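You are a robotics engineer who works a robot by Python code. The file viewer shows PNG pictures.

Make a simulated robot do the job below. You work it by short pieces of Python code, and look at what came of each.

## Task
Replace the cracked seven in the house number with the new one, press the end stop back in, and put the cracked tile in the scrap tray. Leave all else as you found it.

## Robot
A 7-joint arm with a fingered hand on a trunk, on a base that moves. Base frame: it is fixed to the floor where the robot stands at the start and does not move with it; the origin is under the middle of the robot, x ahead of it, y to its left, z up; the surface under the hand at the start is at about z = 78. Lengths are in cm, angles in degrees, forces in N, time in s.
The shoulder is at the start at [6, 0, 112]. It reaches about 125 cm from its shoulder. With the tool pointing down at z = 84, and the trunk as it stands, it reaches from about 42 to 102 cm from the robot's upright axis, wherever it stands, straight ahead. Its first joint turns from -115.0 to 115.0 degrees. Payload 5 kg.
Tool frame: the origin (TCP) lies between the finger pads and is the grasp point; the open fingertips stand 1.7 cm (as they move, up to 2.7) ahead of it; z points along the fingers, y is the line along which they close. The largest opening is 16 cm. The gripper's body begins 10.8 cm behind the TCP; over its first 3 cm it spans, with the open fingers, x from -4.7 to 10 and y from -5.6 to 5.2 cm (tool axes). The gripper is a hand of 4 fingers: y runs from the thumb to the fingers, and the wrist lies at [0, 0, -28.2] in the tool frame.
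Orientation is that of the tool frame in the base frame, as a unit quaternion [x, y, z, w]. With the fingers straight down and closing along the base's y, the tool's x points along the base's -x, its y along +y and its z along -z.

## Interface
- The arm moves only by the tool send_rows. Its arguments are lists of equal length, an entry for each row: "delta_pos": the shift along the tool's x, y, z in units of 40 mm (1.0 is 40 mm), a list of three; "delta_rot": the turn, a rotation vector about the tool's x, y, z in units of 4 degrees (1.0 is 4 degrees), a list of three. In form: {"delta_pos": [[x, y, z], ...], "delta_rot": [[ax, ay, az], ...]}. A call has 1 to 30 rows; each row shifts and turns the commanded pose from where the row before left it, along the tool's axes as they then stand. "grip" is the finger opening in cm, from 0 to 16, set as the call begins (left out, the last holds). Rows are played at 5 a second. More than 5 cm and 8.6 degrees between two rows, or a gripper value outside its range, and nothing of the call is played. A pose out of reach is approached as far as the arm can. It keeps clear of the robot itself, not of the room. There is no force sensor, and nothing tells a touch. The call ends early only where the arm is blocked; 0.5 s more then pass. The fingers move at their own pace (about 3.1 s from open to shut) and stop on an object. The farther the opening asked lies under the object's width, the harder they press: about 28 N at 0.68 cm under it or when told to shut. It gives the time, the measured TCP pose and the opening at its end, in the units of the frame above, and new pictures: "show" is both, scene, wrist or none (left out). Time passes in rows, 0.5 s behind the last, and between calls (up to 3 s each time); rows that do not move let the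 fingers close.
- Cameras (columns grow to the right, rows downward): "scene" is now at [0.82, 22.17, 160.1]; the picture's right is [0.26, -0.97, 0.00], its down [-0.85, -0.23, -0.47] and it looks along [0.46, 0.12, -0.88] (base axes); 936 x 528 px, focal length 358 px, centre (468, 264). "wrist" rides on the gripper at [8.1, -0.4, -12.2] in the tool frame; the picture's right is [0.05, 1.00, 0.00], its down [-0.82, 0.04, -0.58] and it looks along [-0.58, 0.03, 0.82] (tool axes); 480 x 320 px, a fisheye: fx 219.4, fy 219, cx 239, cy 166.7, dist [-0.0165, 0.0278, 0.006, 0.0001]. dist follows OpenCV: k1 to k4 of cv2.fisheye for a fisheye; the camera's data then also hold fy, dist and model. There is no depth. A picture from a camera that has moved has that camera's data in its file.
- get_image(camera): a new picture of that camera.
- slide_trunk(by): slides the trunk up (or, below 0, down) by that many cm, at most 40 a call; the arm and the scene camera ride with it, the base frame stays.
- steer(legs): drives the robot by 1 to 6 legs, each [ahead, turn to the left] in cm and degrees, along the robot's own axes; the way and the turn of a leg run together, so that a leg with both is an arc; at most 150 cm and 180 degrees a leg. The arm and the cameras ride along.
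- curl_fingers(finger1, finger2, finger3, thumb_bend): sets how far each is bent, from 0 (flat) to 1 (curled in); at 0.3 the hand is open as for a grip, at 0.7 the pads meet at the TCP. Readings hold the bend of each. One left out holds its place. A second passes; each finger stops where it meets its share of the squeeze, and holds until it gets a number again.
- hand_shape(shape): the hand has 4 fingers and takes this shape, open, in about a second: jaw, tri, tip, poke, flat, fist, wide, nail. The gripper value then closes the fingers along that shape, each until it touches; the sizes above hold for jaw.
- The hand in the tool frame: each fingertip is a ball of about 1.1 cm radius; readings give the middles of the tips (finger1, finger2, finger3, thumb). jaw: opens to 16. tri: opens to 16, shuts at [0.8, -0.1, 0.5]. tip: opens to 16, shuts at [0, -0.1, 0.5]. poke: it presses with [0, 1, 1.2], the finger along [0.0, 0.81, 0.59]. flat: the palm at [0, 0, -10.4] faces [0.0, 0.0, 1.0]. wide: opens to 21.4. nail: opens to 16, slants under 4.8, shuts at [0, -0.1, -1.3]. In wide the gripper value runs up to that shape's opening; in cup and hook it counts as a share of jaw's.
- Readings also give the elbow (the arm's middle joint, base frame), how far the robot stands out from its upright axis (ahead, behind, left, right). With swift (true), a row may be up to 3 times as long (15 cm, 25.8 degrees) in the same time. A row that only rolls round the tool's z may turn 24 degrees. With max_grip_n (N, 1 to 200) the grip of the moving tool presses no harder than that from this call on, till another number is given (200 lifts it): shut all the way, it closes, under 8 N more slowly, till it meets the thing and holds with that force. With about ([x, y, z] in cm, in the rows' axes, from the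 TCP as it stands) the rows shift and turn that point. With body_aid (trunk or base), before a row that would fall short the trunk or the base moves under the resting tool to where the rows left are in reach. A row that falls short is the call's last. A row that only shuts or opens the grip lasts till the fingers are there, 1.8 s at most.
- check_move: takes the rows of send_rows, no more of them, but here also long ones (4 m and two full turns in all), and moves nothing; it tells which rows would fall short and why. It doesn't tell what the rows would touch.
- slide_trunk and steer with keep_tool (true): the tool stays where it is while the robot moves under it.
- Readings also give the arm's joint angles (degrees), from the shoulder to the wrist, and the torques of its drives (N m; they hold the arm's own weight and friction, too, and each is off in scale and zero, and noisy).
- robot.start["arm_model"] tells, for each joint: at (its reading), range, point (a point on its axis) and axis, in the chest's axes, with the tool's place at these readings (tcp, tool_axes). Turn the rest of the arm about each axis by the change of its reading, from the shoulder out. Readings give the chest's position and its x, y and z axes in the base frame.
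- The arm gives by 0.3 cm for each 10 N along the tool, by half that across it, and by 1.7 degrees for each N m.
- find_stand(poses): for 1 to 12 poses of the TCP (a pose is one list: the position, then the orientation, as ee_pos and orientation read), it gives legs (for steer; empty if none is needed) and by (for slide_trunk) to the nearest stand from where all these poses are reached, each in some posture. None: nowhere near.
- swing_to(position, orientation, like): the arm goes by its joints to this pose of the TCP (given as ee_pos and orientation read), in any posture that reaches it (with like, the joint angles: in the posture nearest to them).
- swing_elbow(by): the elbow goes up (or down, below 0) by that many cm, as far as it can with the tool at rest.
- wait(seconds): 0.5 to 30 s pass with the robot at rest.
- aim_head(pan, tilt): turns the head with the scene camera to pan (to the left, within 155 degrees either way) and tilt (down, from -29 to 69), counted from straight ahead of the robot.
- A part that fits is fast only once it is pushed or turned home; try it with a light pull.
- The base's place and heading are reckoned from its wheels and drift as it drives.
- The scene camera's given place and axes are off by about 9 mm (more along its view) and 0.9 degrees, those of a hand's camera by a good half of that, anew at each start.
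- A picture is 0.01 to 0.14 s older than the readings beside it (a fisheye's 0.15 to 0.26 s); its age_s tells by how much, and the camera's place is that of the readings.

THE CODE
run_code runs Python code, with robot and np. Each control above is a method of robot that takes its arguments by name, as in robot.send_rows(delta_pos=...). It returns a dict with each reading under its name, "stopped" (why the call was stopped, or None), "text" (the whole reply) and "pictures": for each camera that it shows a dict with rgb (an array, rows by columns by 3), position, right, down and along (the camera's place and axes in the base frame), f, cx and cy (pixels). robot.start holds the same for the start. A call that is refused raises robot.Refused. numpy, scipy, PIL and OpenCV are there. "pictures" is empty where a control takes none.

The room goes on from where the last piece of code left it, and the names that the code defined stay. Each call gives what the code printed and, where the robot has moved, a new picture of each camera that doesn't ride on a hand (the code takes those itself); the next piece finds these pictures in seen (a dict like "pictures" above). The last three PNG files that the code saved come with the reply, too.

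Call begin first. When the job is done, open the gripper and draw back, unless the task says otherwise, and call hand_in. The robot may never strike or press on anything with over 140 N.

Request:
begin()

```text
The code runs in /workdir/runs/start0.
time_s: 0.0
ee_pos: [48.91, 22.84, 100.44]
orientation: [0.0, 1.0, 0.0, 0.0]
opening: 16.01
shape: jaw
bend: [0.3, 0.3, 0.3, 0.3]
fingertips: [[2.99, 8.96, 0.67], [0.08, 8.97, 0.68], [-2.99, 9.01, 0.6], [-0.05, -9.23, 0.38]]
joint angles: [11.8, 16.1, 44.7, 126.0, -16.4, 43.6, -46.2]
joint torques: [-0.33, -20.34, 3.46, -12.09, -0.06, -0.03, 0.0]
elbow: [23.33, -0.26, 159.08]
trunk travel left (down, up): [-47.5, 51.5]
robot x, y, heading: [0.1, 0.09, 0.2]
stands out: [55.9, 31.0, 35.0, 35.0]
chest position: [0.11, -0.03, 111.94]
chest axes: [[1.0, 0.0, -0.0001], [0.0, 1.0, -0.0001], [0.0001, 0.0001, 1.0]]
head pan, tilt: [15.0, 61.9]
at 0 s; pictures: scene
```

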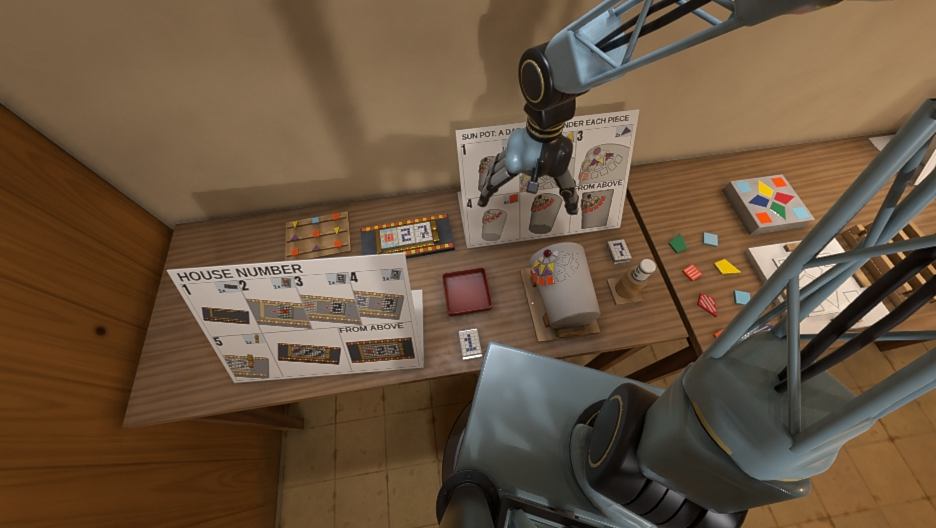

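```python
from PIL import Image
import cv2, json
print({k:(v if k not in('pictures',) else list(v)) for k,v in robot.start.items()})
r=robot.get_image(camera='scene'); sc=r['pictures']['scene']
print({k:v for k,v in sc.items() if k!='rgb'})
def crop(p,box,s,name):
    im=Image.fromarray(p['rgb']).crop(box); im=im.resize((int(im.width*s),int(im.height*s)),Image.BICUBIC); im.save(name)
crop(sc,(150,190,510,400),4,'a.png')
crop(sc,(420,180,700,380),4,'b.png')
r=robot.get_image(camera='wrist'); w=r['pictures']['wrist']
print({k:v for k,v in w.items() if k!='rgb'})
crop(w,(0,0,480,320),2.5,'c.png')
```

```text
{'stopped': None, 'text': 'time_s: 0.0\nee_pos: [48.91, 22.84, 100.44]\norientation: [0.0, 1.0, 0.0, 0.0]\nopening: 16.01\nshape: jaw\nbend: [0.3, 0.3, 0.3, 0.3]\nfingertips: [[2.99, 8.96, 0.67], [0.08, 8.97, 0.68], [-2.99, 9.01, 0.6], [-0.05, -9.23, 0.38]]\njoint angles: [11.8, 16.1, 44.7, 126.0, -16.4, 43.6, -46.2]\njoint torques: [-0.33, -20.34, 3.46, -12.09, -0.06, -0.03, 0.0]\nelbow: [23.33, -0.26, 159.08]\ntrunk travel left (down, up): [-47.5, 51.5]\nrobot x, y, heading: [0.1, 0.09, 0.2]\nstands out: [55.9, 31.0, 35.0, 35.0]\nchest position: [0.11, -0.03, 111.94]\nchest axes: [[1.0, 0.0, -0.0001], [0.0, 1.0, -0.0001], [0.0001, 0.0001, 1.0]]\nhead pan, tilt: [15.0, 61.9]', 'time_s': 0.0, 'ee_pos': [48.91, 22.84, 100.44], 'orientation': [0.0, 1.0, 0.0, 0.0], 'opening': 16.01, 'shape': 'jaw', 'bend': [0.3, 0.3, 0.3, 0.3], 'fingertips': [[2.99, 8.96, 0.67], [0.08, 8.97, 0.68], [-2.99, 9.01, 0.6], [-0.05, -9.23, 0.38]], 'joint angles': [11.8, 16.1, 44.7, 126.0, -16.4, 43.6, -46.2], 'joint torques': [-0.33, -20.34, 3.46, -12.09, -0.06, -0.03, 0.0], 'elbow': [23.33, -0.26, 159.08], 'trunk travel left (down, up)': [-47.5, 51.5], 'robot x, y, heading': [0.1, 0.09, 0.2], 'stands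 out': [55.9, 31.0, 35.0, 35.0], 'chest position': [0.11, -0.03, 111.94], 'chest axes': [[1.0, 0.0, -0.0001], [0.0, 1.0, -0.0001], [0.0001, 0.0001, 1.0]], 'head pan, tilt': [15.0, 61.9], 'pictures': ['scene', 'wrist'], 'arm_model': {'at': [11.76, 16.09, 44.66, 125.97, -16.43, 43.62, -46.21], 'range': [[-112.0, 112.0], [-18.0, 155.0], [-147.0, 147.0], [2.0, 147.0], [-164.0, 164.0], [-115.0, 115.0], [-172.0, 172.0]], 'point': [[5.99, -0.01, -9.99], [5.99, -0.01, 0.01], [10.06, -0.86, 14.4], [23.05, -0.47, 47.12], [33.4, 7.77, 39.31], [49.01, 22.73, 16.63], [49.01, 22.73, 9.63]], 'axis': [[0.0001, 0.0001, -1.0], [0.2038, 0.979, 0.0001], [0.2713, -0.0566, 0.9608], [-0.5162, 0.834, 0.1949], [0.4981, 0.4775, -0.7238], [-0.6922, 0.7217, -0.0002], [0.0003, 0.0, -1.0]], 'slides': [False, False, False, False, False, False, False], 'tcp': [49.02, 22.73, -11.55], 'tool_axes': [[-1.0, -0.0003, -0.0003], [-0.0003, 1.0, 0.0], [0.0003, 0.0, -1.0]]}}
{'position': array([  0.82,  22.17, 160.1 ]), 'right': array([ 2.589e-01, -9.659e-01,  1.000e-04]), 'down': array([-0.8518, -0.2284, -0.4714]), 'along': array([ 0.4553,  0.122 , -0.8819]), 'f': 358.5, 'cx': 468.0, 'cy': 264.0, 'age_s': 0.034}
{'position': array([ 40.91,  22.3 , 112.64]), 'right': array([-5.300e-02,  9.985e-01,  5.000e-04]), 'down': array([0.8158, 0.043 , 0.5768]), 'along': array([ 0.5759,  0.031 , -0.8169]), 'f': 219.4, 'cx': 239.0, 'cy': 166.7, 'fy': 219.0, 'dist': array([-0.0165,  0.0278,  0.006 ,  0.0001]), 'model': 'fisheye', 'age_s': 0.209}
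at 0 s; pictures: a.png, b.png, c.png
```

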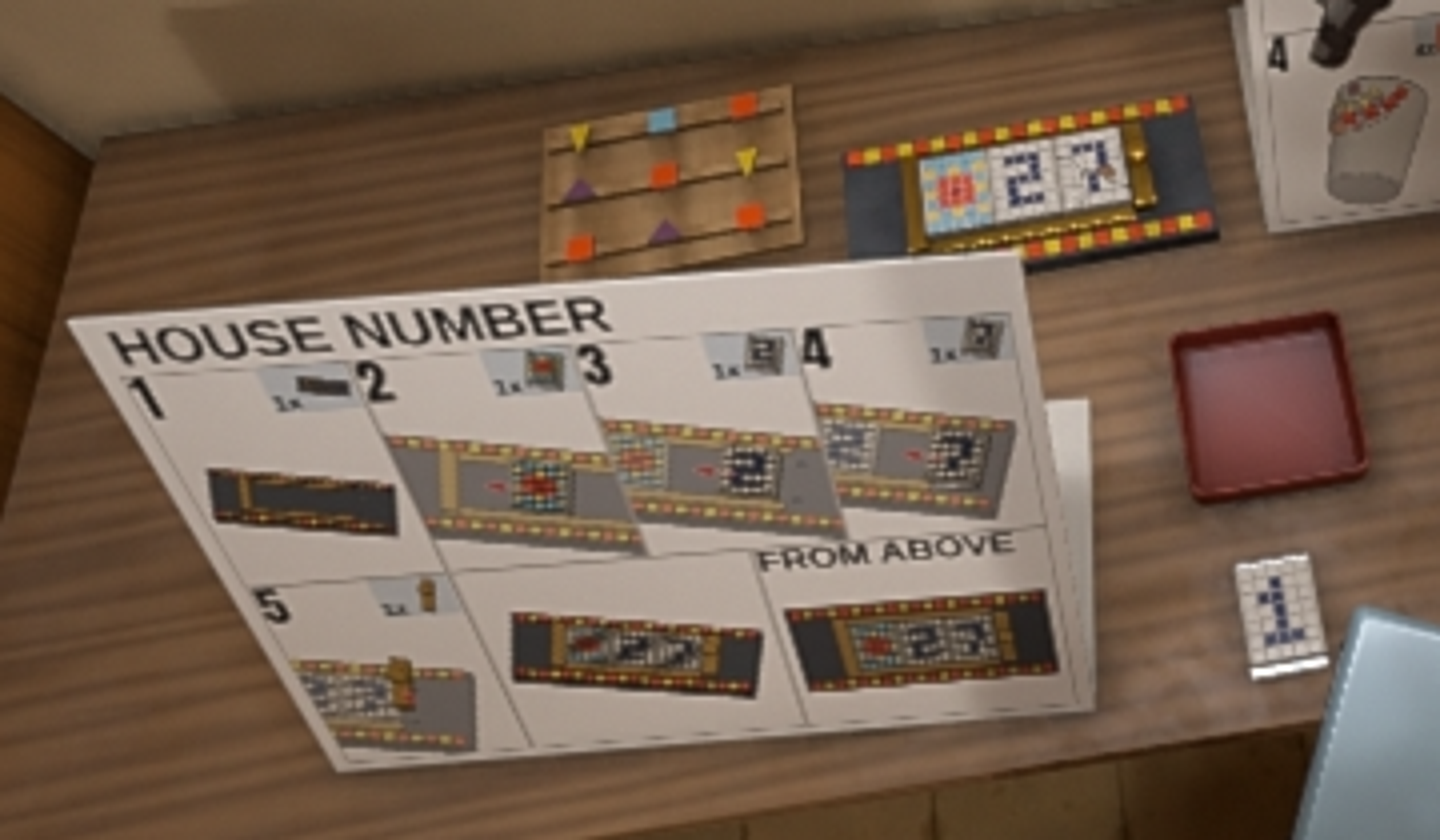

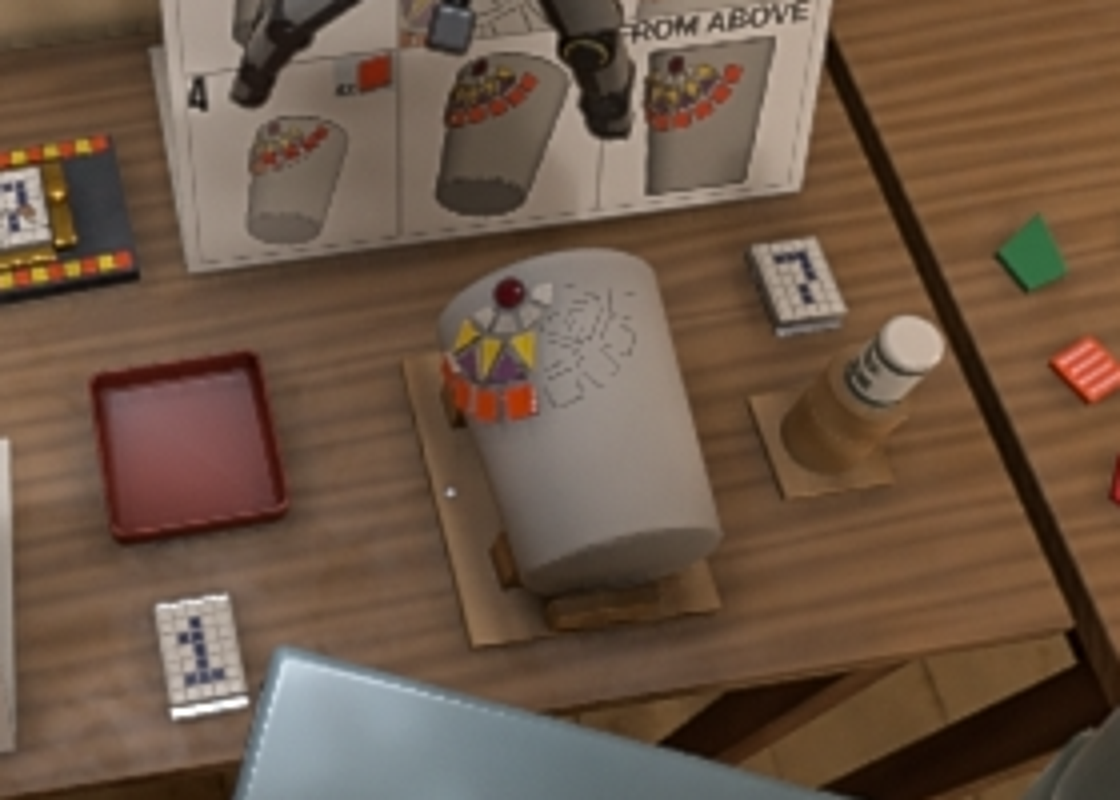

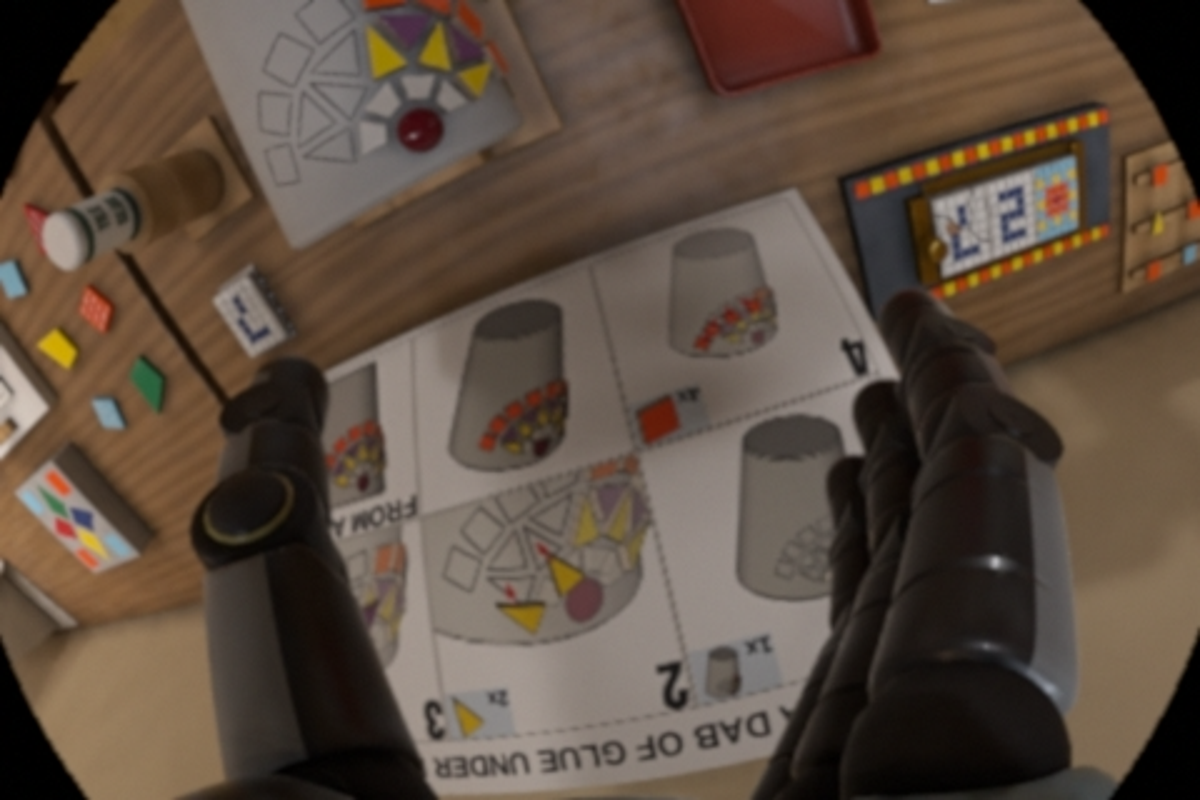

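```python
from scipy.spatial.transform import Rotation as Rot
np.set_printoptions(precision=2,suppress=True,linewidth=160)
def ray(p,u,v):
    if p.get('model')=='fisheye':
        K=np.array([[p['f'],0,p['cx']],[0,p['fy'],p['cy']],[0,0,1.]])
        xd=(u-p['cx'])/p['f']; yd=(v-p['cy'])/p['fy']; td=np.hypot(xd,yd); t=td; k=p['dist']
        for i in range(20):
            t=t-(t*(1+k[0]*t**2+k[1]*t**4+k[2]*t**6+k[3]*t**8)-td)/(1+3*k[0]*t**2+5*k[1]*t**4+7*k[2]*t**6+9*k[3]*t**8)
        s=np.sin(t)/max(td,1e-9); d=np.array([xd*s,yd*s,np.cos(t)])
    else:
        d=np.array([(u-p['cx'])/p['f'],(v-p['cy'])/p['f'],1.]); d/=np.linalg.norm(d)
    return d[0]*p['right']+d[1]*p['down']+d[2]*p['along']
def onz(p,u,v,z):
    d=ray(p,u,v); return p['position']+d*(z-p['position'][2])/d[2]
def proj(p,P):
    P=np.asarray(P,float); d=P-p['position']
    x,y,z=d@p['right'],d@p['down'],d@p['along']
    if p.get('model')=='fisheye':
        r=np.hypot(x,y); t=np.arctan2(r,z); k=p['dist']; td=t*(1+k[0]*t**2+k[1]*t**4+k[2]*t**6+k[3]*t**8)
        s=td/np.maximum(r,1e-9)
        return np.stack([p['cx']+p['f']*x*s,p['cy']+p['fy']*y*s],-1)
    return np.stack([p['cx']+p['f']*x/z,p['cy']+p['f']*y/z],-1)
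def tri(obs):
    A=np.zeros((3,3));b=np.zeros(3)
    for p,u,v in obs:
        d=ray(p,u,v);M=np.eye(3)-np.outer(d,d);A+=M;b+=M@p['position']
    X=np.linalg.solve(A,b)
    return X,[float(np.round(np.linalg.norm(np.cross(X-p['position'],ray(p,u,v))),2)) for p,u,v in obs]
for n,(u,v,z) in dict(plateFL=(361,228,79),plateFR=(448,214,79),plateNR=(454,249,79),stop=(435,230,80),t7=(423,231,80),new7=(619,250,79),one=(470,343,79),tray=(467,291,78.5),cardL=(167,270,98),cardR=(406,253,98),cardBL=(234,382,78),cardBR=(424,367,78),card2BL=(467,248,78),card2BR=(621,228,78),glue=(647,266,90),gluebase=(626,289,78),tableFL=(175,225,78),tableNL=(123,427,78),tableNR=(690,337,78)).items():
    print(n,onz(sc,u,v,z))
print(tri([(sc,435,229),(w,937/2.5,250/2.5)]))
print(tri([(sc,619,250),(w,247/2.5,315/2.5)]))
print(tri([(sc,647,266),(w,65/2.5,243/2.5)]))
print(tri([(sc,547.5,253),(w,420/2.5,130/2.5)]))
print(tri([(sc,467,248),(w,795/2.5,188/2.5)]))
```

```text
plateFL [45.87 64.27 79.  ]
plateFR [56.43 42.81 79.  ]
plateNR [46.05 38.09 79.  ]
stop [49.83 44.42 80.  ]
t7 [48.7  47.41 80.  ]
new7 [56.95 -3.75 79.  ]
one [22.95 27.62 79.  ]
tray [35.55 31.73 78.5 ]
cardL [16.43 87.01 98.  ]
cardR [32.08 43.36 98.  ]
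cardBL [ 1.29 75.78 78.  ]
cardBR [15.25 36.29 78.  ]
card2BL [47.8  35.03 78.  ]
card2BR [64.9  -4.13 78.  ]
glue [46.77 -6.48 90.  ]
gluebase [46.59 -6.52 78.  ]
tableFL [ 34.06 114.7   78.  ]
tableNL [-12.74  93.14  78.  ]
tableNR [ 37.95 -21.71  78.  ]
(array([47.57, 43.33, 84.12]), [0.04, 0.04])
(array([56.26, -3.38, 79.76]), [0.16, 0.16])
(array([45.73, -5.8 , 91.73]), [0.07, 0.07])
(array([42.77, 15.72, 92.41]), [0.21, 0.21])
(array([46.  , 34.44, 81.03]), [0.12, 0.12])
at 0 s; pictures: none, as the robot has not moved
```

```python
th=np.radians(23.8); A=np.array([np.cos(th),np.sin(th),0]); B=np.array([-np.sin(th),np.cos(th),0]); Z=np.array([0,0,1.])
def T(a,b,z): return a*A+b*B+z*Z
def toT(P): P=np.asarray(P); return np.array([P@A,P@B,P[2]])
def onb(p,u,v,b):
    d=ray(p,u,v); return p['position']+d*(b-p['position']@B)/(d@B)
print(toT(onb(sc,456,130,12.7)),toT(onb(sc,639,110,-30)),toT(onb(sc,406,253,27)),toT(onb(sc,167,270,68.8)))
state={}
def upd(r):
    state['r']=r; state['p']=np.array(r['ee_pos']); state['R']=Rot.from_quat(r['orientation'])
    return r
upd(robot.start)
def Rdown(yaw):  # yaw deg about base z, 0 = start orientation
    return Rot.from_euler('z',yaw,degrees=True)*Rot.from_quat([0,1,0,0])
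def mkrows(p0,R0,p1,R1,step,rstep):
    dR=(R0.inv()*R1).as_rotvec(); n=int(max(1,np.ceil(np.linalg.norm(p1-p0)/step),np.ceil(np.degrees(np.linalg.norm(dR))/rstep)))
    dp=[];dr=[]
    for i in range(n):
        Ri=R0*Rot.from_rotvec(dR*i/n)
        dp.append((Ri.inv().apply((p1-p0)/n)/4).tolist()); dr.append((np.degrees(dR/n)/4).tolist())
    return dp,dr
def info(r=None):
    r=r or state['r']
    print('t',r['time_s'],'T',toT(r['ee_pos']),'rv',np.degrees((state['R']*Rdown(23.8).inv()).as_rotvec()),'open',r['opening'],'stop',r['stopped'],'q',r['joint angles'],'tq',r['joint torques'])
def go(p1=None,R1=None,step=2.5,rstep=6,verbose=True,**kw):
    p0,R0=state['p'],state['R']
    p1=p0 if p1 is None else np.asarray(p1,float); R1=R0 if R1 is None else R1
    dp,dr=mkrows(p0,R0,p1,R1,step,rstep)
    for i in range(0,len(dp),30):
        r=upd(robot.send_rows(delta_pos=dp[i:i+30],delta_rot=dr[i:i+30],**kw))
        if r['stopped']: print('STOPPED',r['stopped']);break
    if verbose: info()
    return r
def chk(p1,R1):
    dp,dr=mkrows(state['p'],state['R'],np.asarray(p1,float),R1,4,8)
    print(robot.check_move(delta_pos=dp,delta_rot=dr)['text'])
def wshot(name='w.png',s=2.5,box=(0,0,480,320)):
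    p=robot.get_image(camera='wrist')['pictures']['wrist']; crop(p,box,s,name); return p
def sshot(name='s.png',s=2,box=(0,0,936,528)):
    p=robot.get_image(camera='scene')['pictures']['scene']; crop(p,box,s,name); return p
print(toT(state['p']))
go(state['p']+[-3,0,10])
chk(T(62,28,110),Rdown(23.8))
```

```text
[ 74.34  12.7  102.84] [ 73.43 -30.   103.67] [48.33 27.   95.53] [ 46.95  68.8  102.9 ]
[ 53.97   1.16 100.44]
t 1.5 T [ 51.38   2.2  110.44] rv [  0.02  -0.11 -23.69] open 16.01 stop None q [17.4, 2.6, 48.2, 123.5, -2.5, 54.6, -57.9] tq [-0.67, -13.38, 0.49, -14.38, -0.11, 0.06, 0.03]
every row is in reach
fingertips at the last pose, as now bent (base frame): [[39.0, 57.7, 109.4], [41.8, 58.9, 109.4], [44.5, 60.1, 109.4], [49.1, 42.2, 109.6]]
at 2 s; pictures: scene
```

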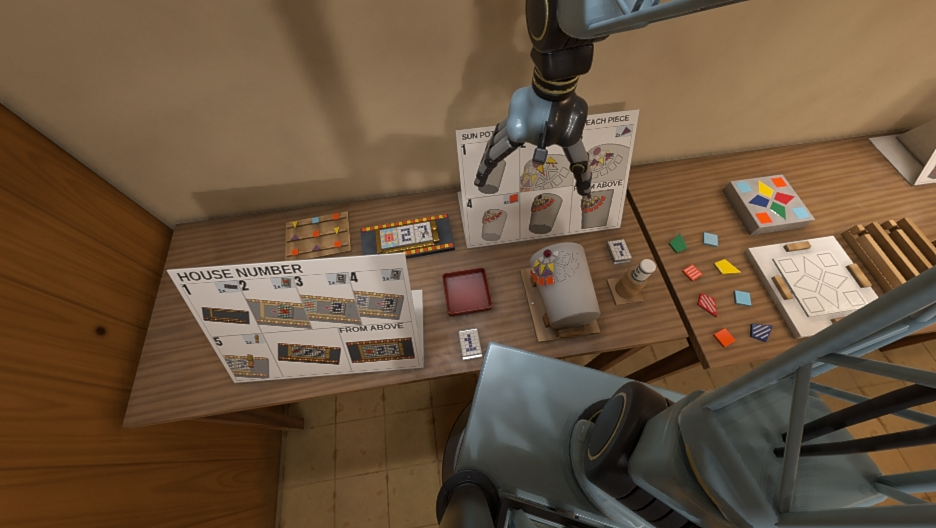

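```python
go(T(60,18,110),Rdown(23.8))
w1=wshot('w1.png')
robot.hand_shape(shape='nail'); 
r=go(T(63,22,108),grip=4)
print(r['text'])
w2=wshot('w2.png')
```

```text
t 3.9 T [ 59.95  18.2  109.89] rv [-0.05  0.22 -0.15] open 16.01 stop None q [-1.8, 22.0, 52.8, 107.4, -20.0, 60.6, -51.1] tq [0.01, -24.18, 5.54, -14.24, -0.08, -0.01, -0.05]
t 5.8 T [ 62.82  21.72 108.12] rv [-0.18  0.31 -0.26] open 12.1 stop None q [-8.5, 27.7, 50.1, 102.4, -23.8, 61.5, -46.5] tq [0.22, -28.18, 6.89, -13.56, -0.07, -0.05, -0.03]
time_s: 5.8
ee_pos: [48.71, 45.22, 108.12]
orientation: [-0.204, 0.979, -0.001, -0.003]
opening: 12.1
shape: nail
bend: [0.01, 0.42, 0.01, 0.38]
fingertips: [[3.0, 12.34, -1.37], [0.0, 6.64, 0.56], [-2.96, 12.33, -1.38], [-0.04, -7.38, 0.48]]
joint angles: [-8.5, 27.7, 50.1, 102.4, -23.8, 61.5, -46.5]
joint torques: [0.22, -28.18, 6.89, -13.56, -0.07, -0.05, -0.03]
elbow: [30.81, 6.96, 154.68]
joints allow a turn about the tool's z of: [240.0, -160.0]
trunk travel left (down, up): [-47.5, 51.5]
robot x, y, heading: [0.1, 0.09, 0.2]
stands out: [54.8, 31.0, 59.6, 35.0]
chest position: [0.08, -0.05, 111.98]
chest axes: [[1.0, -0.0001, 0.0002], [0.0001, 1.0, 0.0002], [-0.0002, -0.0002, 1.0]]
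head pan, tilt: [15.0, 61.9]
at 6 s; pictures: scene, w1.png, w2.png
```

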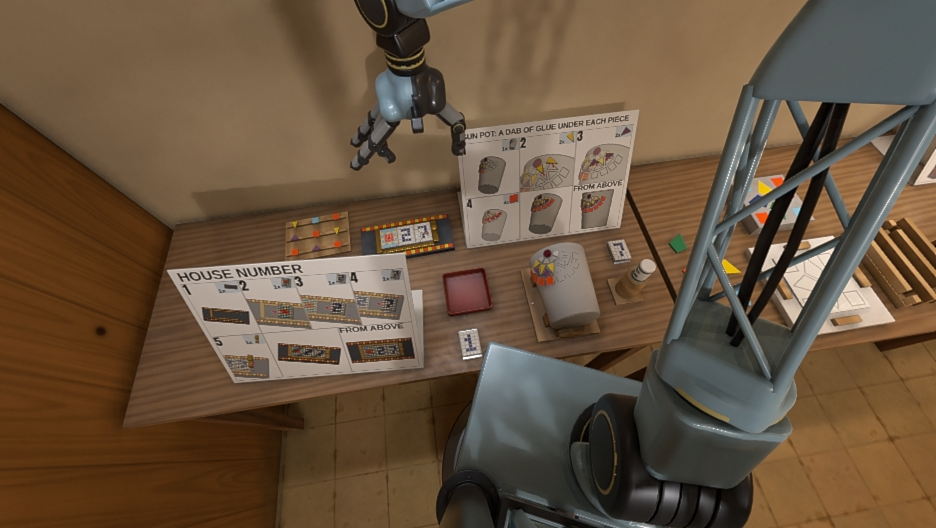

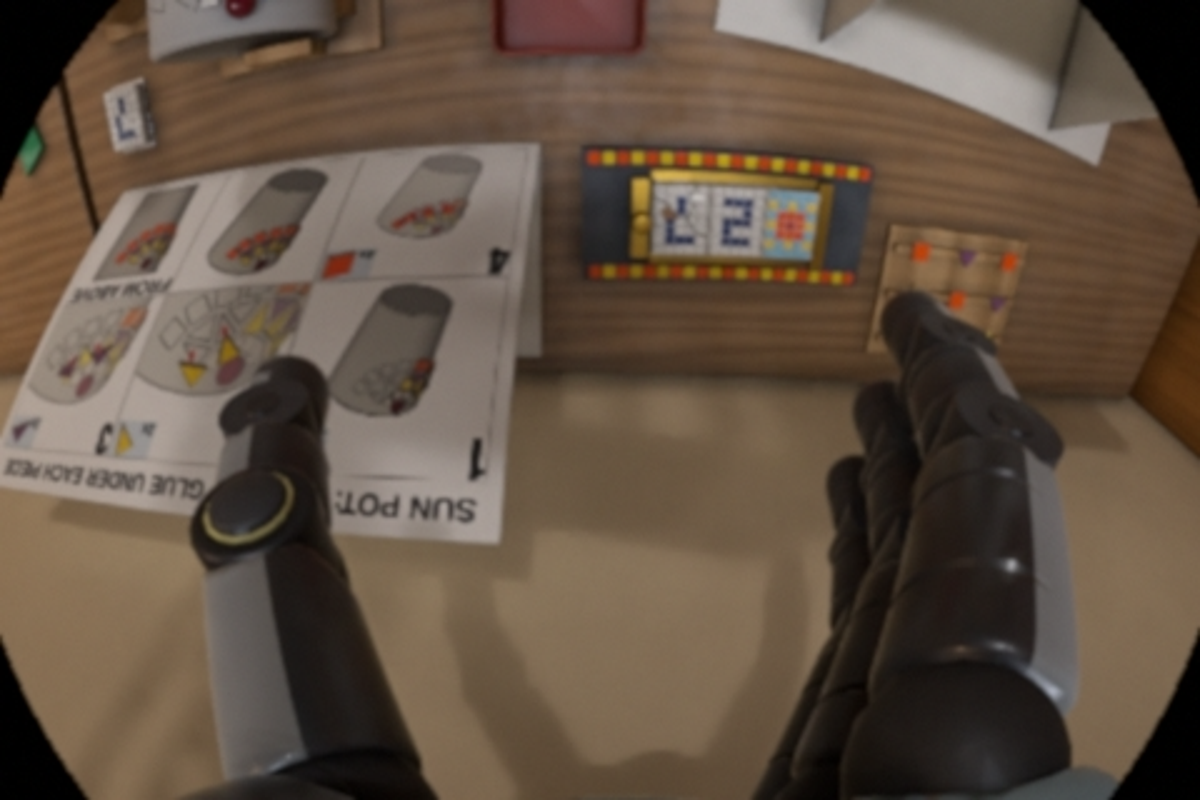

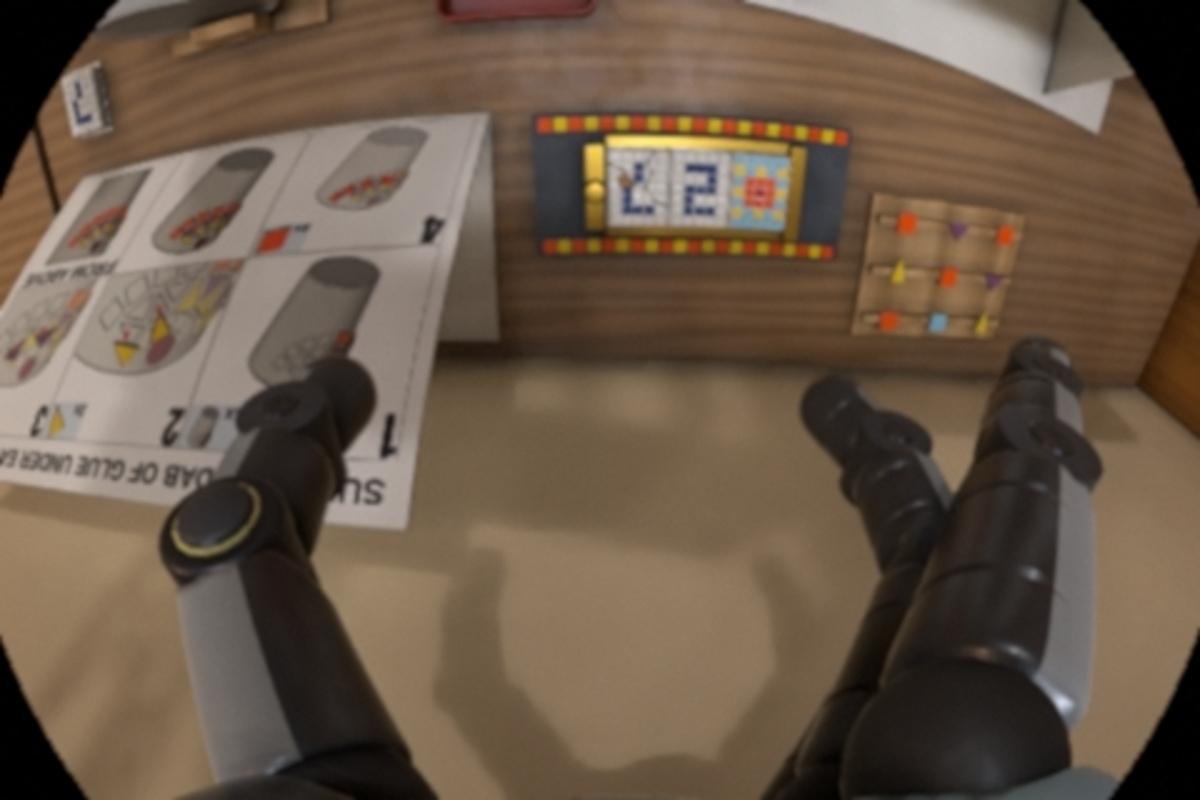

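```python
def hold(n=1,**kw):
    return upd(robot.send_rows(delta_pos=[[0,0,0]]*n,delta_rot=[[0,0,0]]*n,**kw))
r=hold(grip=3.5); print(r['opening'],r['fingertips'])
go(T(63,24,97),Rdown(23.8))
print(state['r']['opening'],state['r']['fingertips'])
w3=wshot('w3.png')
go(T(62,24,89),Rdown(23.8))
w4=wshot('w4.png')
```

```text
3.54 [[3.01, 11.98, -1.06], [0.05, 2.45, -1.39], [-3.02, 11.98, -1.07], [-0.01, -3.14, -1.43]]
t 9.7 T [63.07 24.07 96.94] rv [-0.18  0.31 -0.26] open 3.5 stop None q [-15.5, 35.4, 44.0, 105.9, -30.8, 51.7, -39.6] tq [-0.29, -32.16, 8.04, -12.38, 0.02, -0.09, -0.05]
3.5 [[2.98, 12.47, -1.49], [-0.09, 2.79, -1.19], [-3.01, 12.57, -1.47], [0.04, -3.02, -1.41]]
t 11.0 T [61.96 23.92 88.94] rv [ 0.34 -0.51  0.21] open 3.5 stop None q [-18.3, 40.0, 40.0, 109.9, -37.3, 43.3, -34.3] tq [-0.81, -33.23, 8.12, -10.58, -0.09, -0.22, -0.03]
at 11 s; pictures: scene, w3.png, w4.png
```

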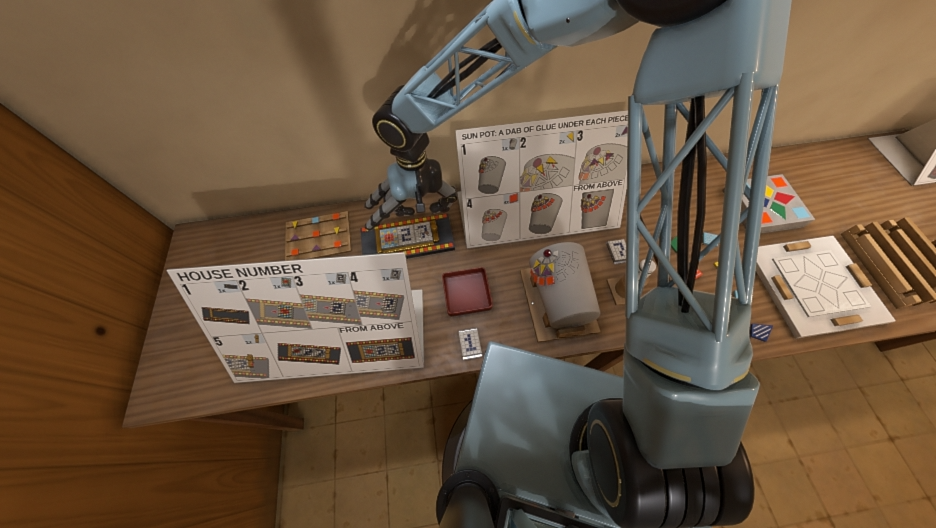

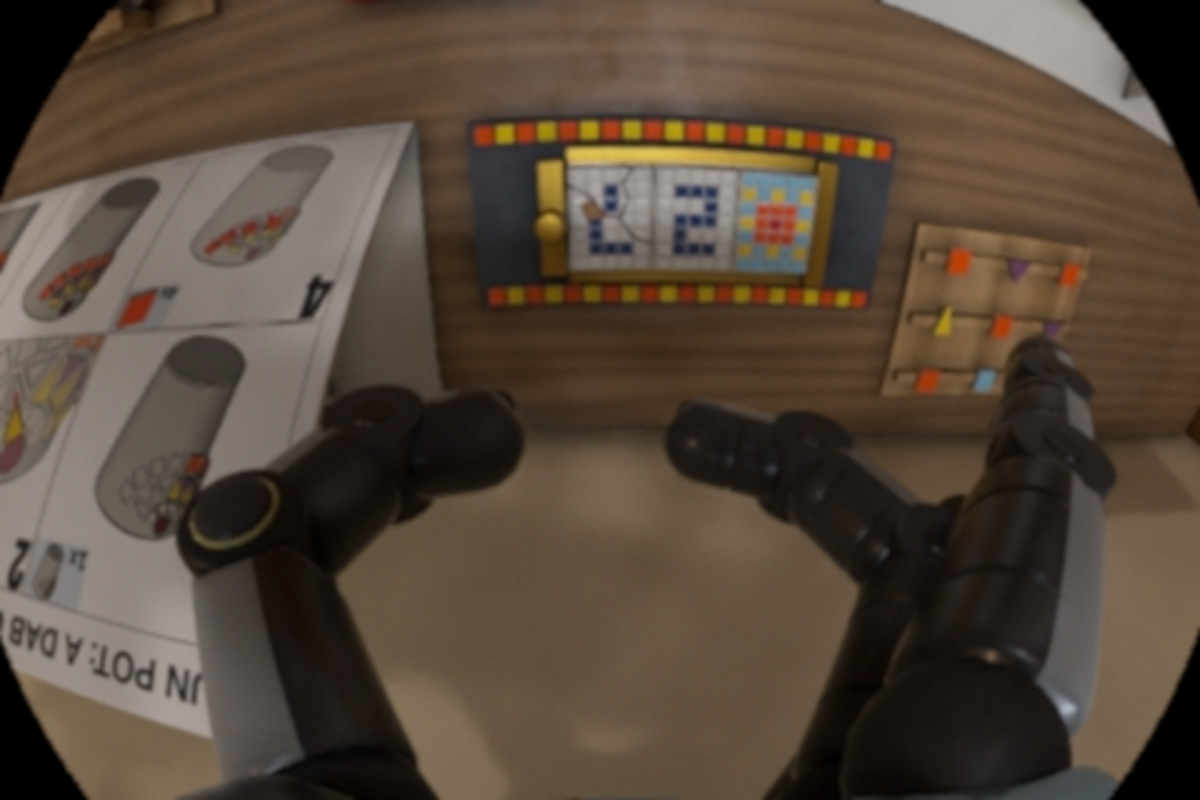

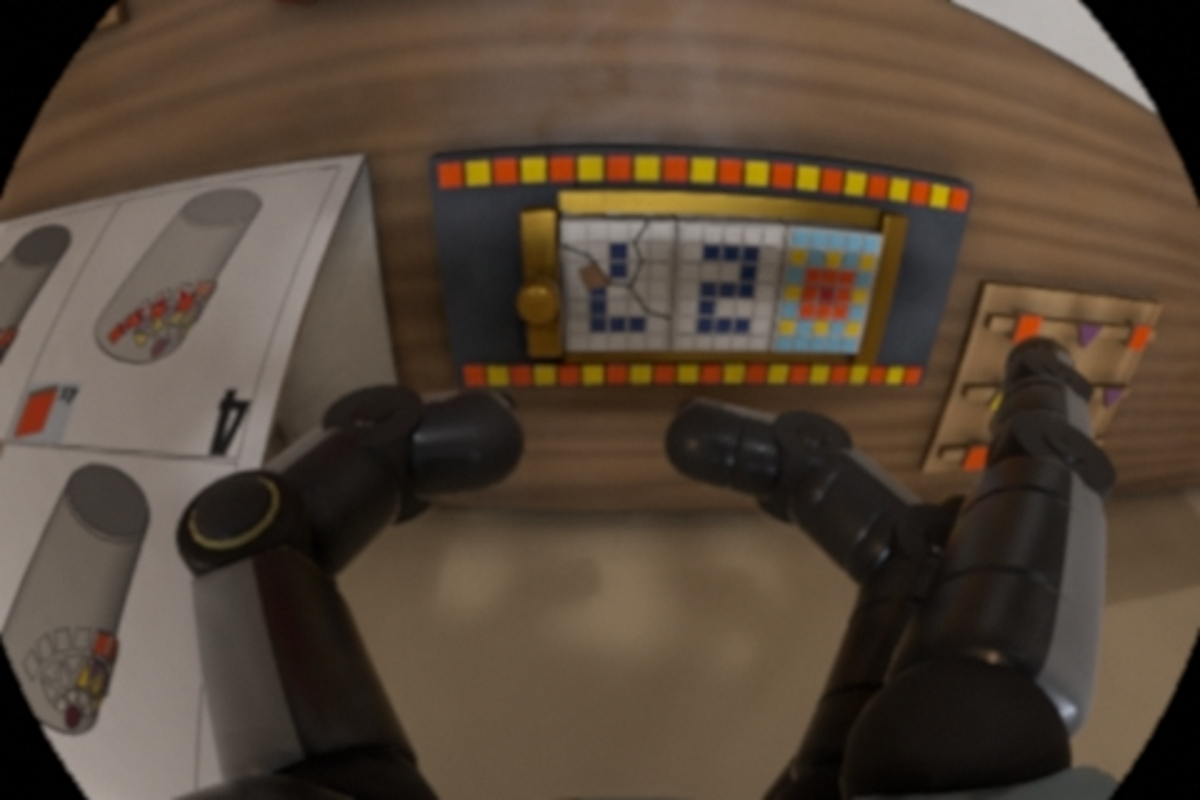

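```python
def tr(*obs,s=2.5):
    X,e=tri([(p,(u+.5)/s-.5,(v+.5)/s-.5) for p,u,v in obs]); return toT(X),e
print('knob',tr((w1,641,221),(w2,595,190),(w3,549,226),(w4,537,304)))
print('red sq NR',tr((w1,594,157),(w2,545,125),(w3,484,135),(w4,451,175)))
print('red sq NL',tr((w1,864,174),(w2,841,138),(w3,883,151),(w4,958,200)))
print('red sq FR',tr((w1,596,271),(w2,550,246),(w3,497,296),(w4,475,376)))
print('chip',tr((w1,671,213),(w2,626,181),(w3,593,209),(w4,594,277)))
print('sun',tr((w1,791,227),(w2,760,193),(w3,775,225),(w4,828,294)))
print('card2 BL',tr((w1,540,143),(w2,489,114),(w3,414,122),(w4,362,155)))
print('card2 TL',tr((w1,499,543),(w2,405,528)))
print('card2 backfoot',tr((w1,541,356),(w2,498,340)))
print('card1 backfoot',tr((w1,716,29),(w,0,0)) if 0 else toT(onz(w1,716/2.5,29/2.5,78)),toT(onz(w1,1100/2.5,163/2.5,78)))
print('far edge',toT(onz(w3,600/2.5,430/2.5,78)),toT(onz(w4,600/2.5,515/2.5,78)),toT(onz(w2,600/2.5,362/2.5,78)))
crop(w4,(160,50,400,170),6,'a.png')
```

```text
knob (array([62.25, 21.5 , 82.22]), [0.15, 0.06, 0.04, 0.17])
red sq NR (array([57.93, 17.67, 79.12]), [0.05, 0.06, 0.01, 0.06])
red sq NL (array([56.5 , 39.8 , 79.51]), [0.03, 0.0, 0.06, 0.07])
red sq FR (array([67.36, 18.3 , 79.48]), [0.02, 0.1, 0.01, 0.13])
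chip (array([61.61, 23.69, 81.1 ]), [0.05, 0.09, 0.03, 0.06])
sun (array([61.67, 33.6 , 80.71]), [0.11, 0.04, 0.08, 0.16])
card2 BL (array([57.09, 13.37, 78.02]), [0.09, 0.09, 0.04, 0.0])
card2 TL (array([ 71.18,  14.06, 105.4 ]), [0.02, 0.02])
card2 backfoot (array([75.58, 13.85, 79.6 ]), [0.09, 0.09])
card1 backfoot [46.85 26.42 78.  ] [49.07 68.63 78.  ]
far edge [77.91 24.91 78.  ] [77.89 25.02 78.  ] [78.39 22.67 78.  ]
at 11 s; pictures: a.png
```

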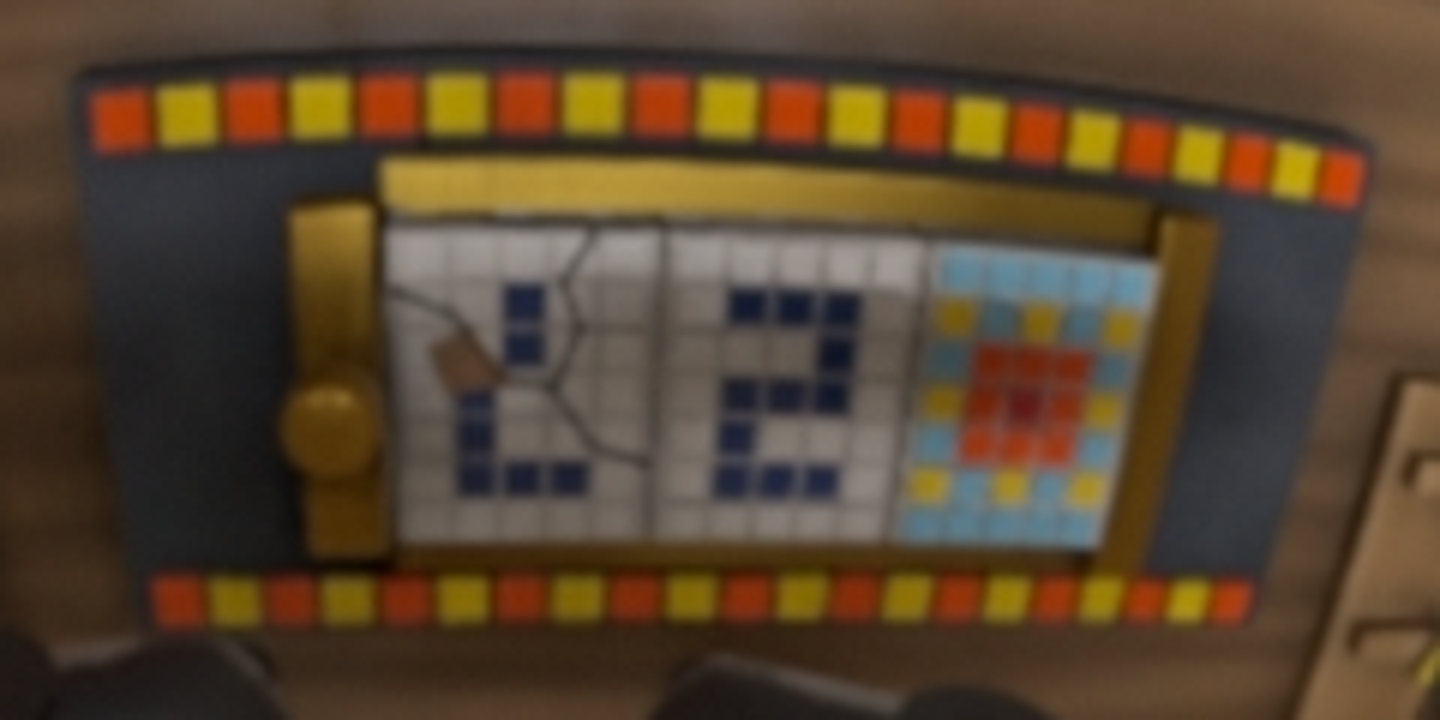

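```python
views=[w1,w2,w3,w4]
def still():
    robot.wait(seconds=0.5)
def view(name=None,**k):
    upd(robot.wait(seconds=0.5))
    p=robot.get_image(camera='wrist')['pictures']['wrist']; p['tp']=state['p'].copy(); p['tR']=state['R']
    if name: crop(p,k.get('box',(0,0,480,320)),k.get('s',2.5),name)
    return p
go(T(63,28,96),Rdown(27.5))
go(T(63,28,96),Rdown(27.5+45)); views.append(view())
go(T(63,28,94),Rdown(27.5+90)); views.append(view('a.png'))
go(T(63,32,90),Rdown(27.5+90)); views.append(view())
go(T(62,28,96),Rdown(27.5))
go(T(61,27,94),Rdown(27.5-45)); views.append(view())
go(T(61,25,94),Rdown(27.5-90)); views.append(view('b.png'))
go(T(61,23,88),Rdown(27.5-90)); views.append(view('c.png'))
```

```text
t 12.3 T [63.13 28.11 96.11] rv [-0.18  0.31  3.86] open 3.5 stop None q [-19.1, 38.0, 44.5, 103.2, -32.7, 52.8, -39.4] tq [-0.48, -33.19, 8.99, -11.99, 0.05, -0.09, -0.02]
t 14.5 T [63.06 27.85 95.94] rv [-0.18 -0.28 48.7 ] open 3.5 stop None q [-12.8, 42.5, 54.5, 103.8, -41.8, 56.2, -77.2] tq [-0.37, -32.96, 10.42, -11.08, -0.03, 0.09, 0.02]
t 17.0 T [62.99 28.07 94.03] rv [-0.05  0.25 93.84] open 3.5 stop None q [-8.8, 49.6, 62.4, 103.9, -50.8, 60.3, -116.1] tq [0.05, -34.2, 12.81, -9.41, -0.04, 0.03, 0.05]
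t 18.6 T [63.11 32.12 90.06] rv [ 0.05 -0.25 94.1 ] open 3.5 stop None q [-14.7, 52.9, 59.0, 101.8, -53.5, 58.1, -112.8] tq [0.29, -36.18, 13.29, -9.01, -0.12, 0.05, 0.04]
t 22.6 T [61.93 27.88 95.99] rv [0.06 0.25 3.38] open 3.5 stop None q [-18.2, 37.3, 45.5, 105.1, -33.0, 51.8, -38.1] tq [-0.36, -32.42, 8.07, -11.96, -0.11, -0.09, -0.06]
t 25.2 T [60.98 27.07 94.04] rv [ -0.14   0.09 -41.16] open 3.5 stop None q [-26.0, 33.9, 33.5, 107.7, -25.2, 46.1, 0.3] tq [0.38, -33.24, 6.17, -12.11, -0.02, -0.03, -0.06]
t 27.8 T [60.94 24.9  94.1 ] rv [ -0.18   0.22 -86.73] open 3.5 stop None q [-32.6, 30.5, 22.1, 109.3, -15.9, 43.2, 36.5] tq [0.14, -32.52, 4.08, -12.07, -0.22, -0.09, -0.01]
t 29.4 T [61.09 23.19 87.93] rv [  0.27  -0.07 -85.96] open 3.5 stop None q [-32.3, 35.0, 20.5, 111.6, -19.8, 36.6, 37.7] tq [-0.7, -35.01, 3.6, -10.65, -0.19, -0.14, 0.06]
at 30 s; pictures: scene, a.png, b.png, c.png
```

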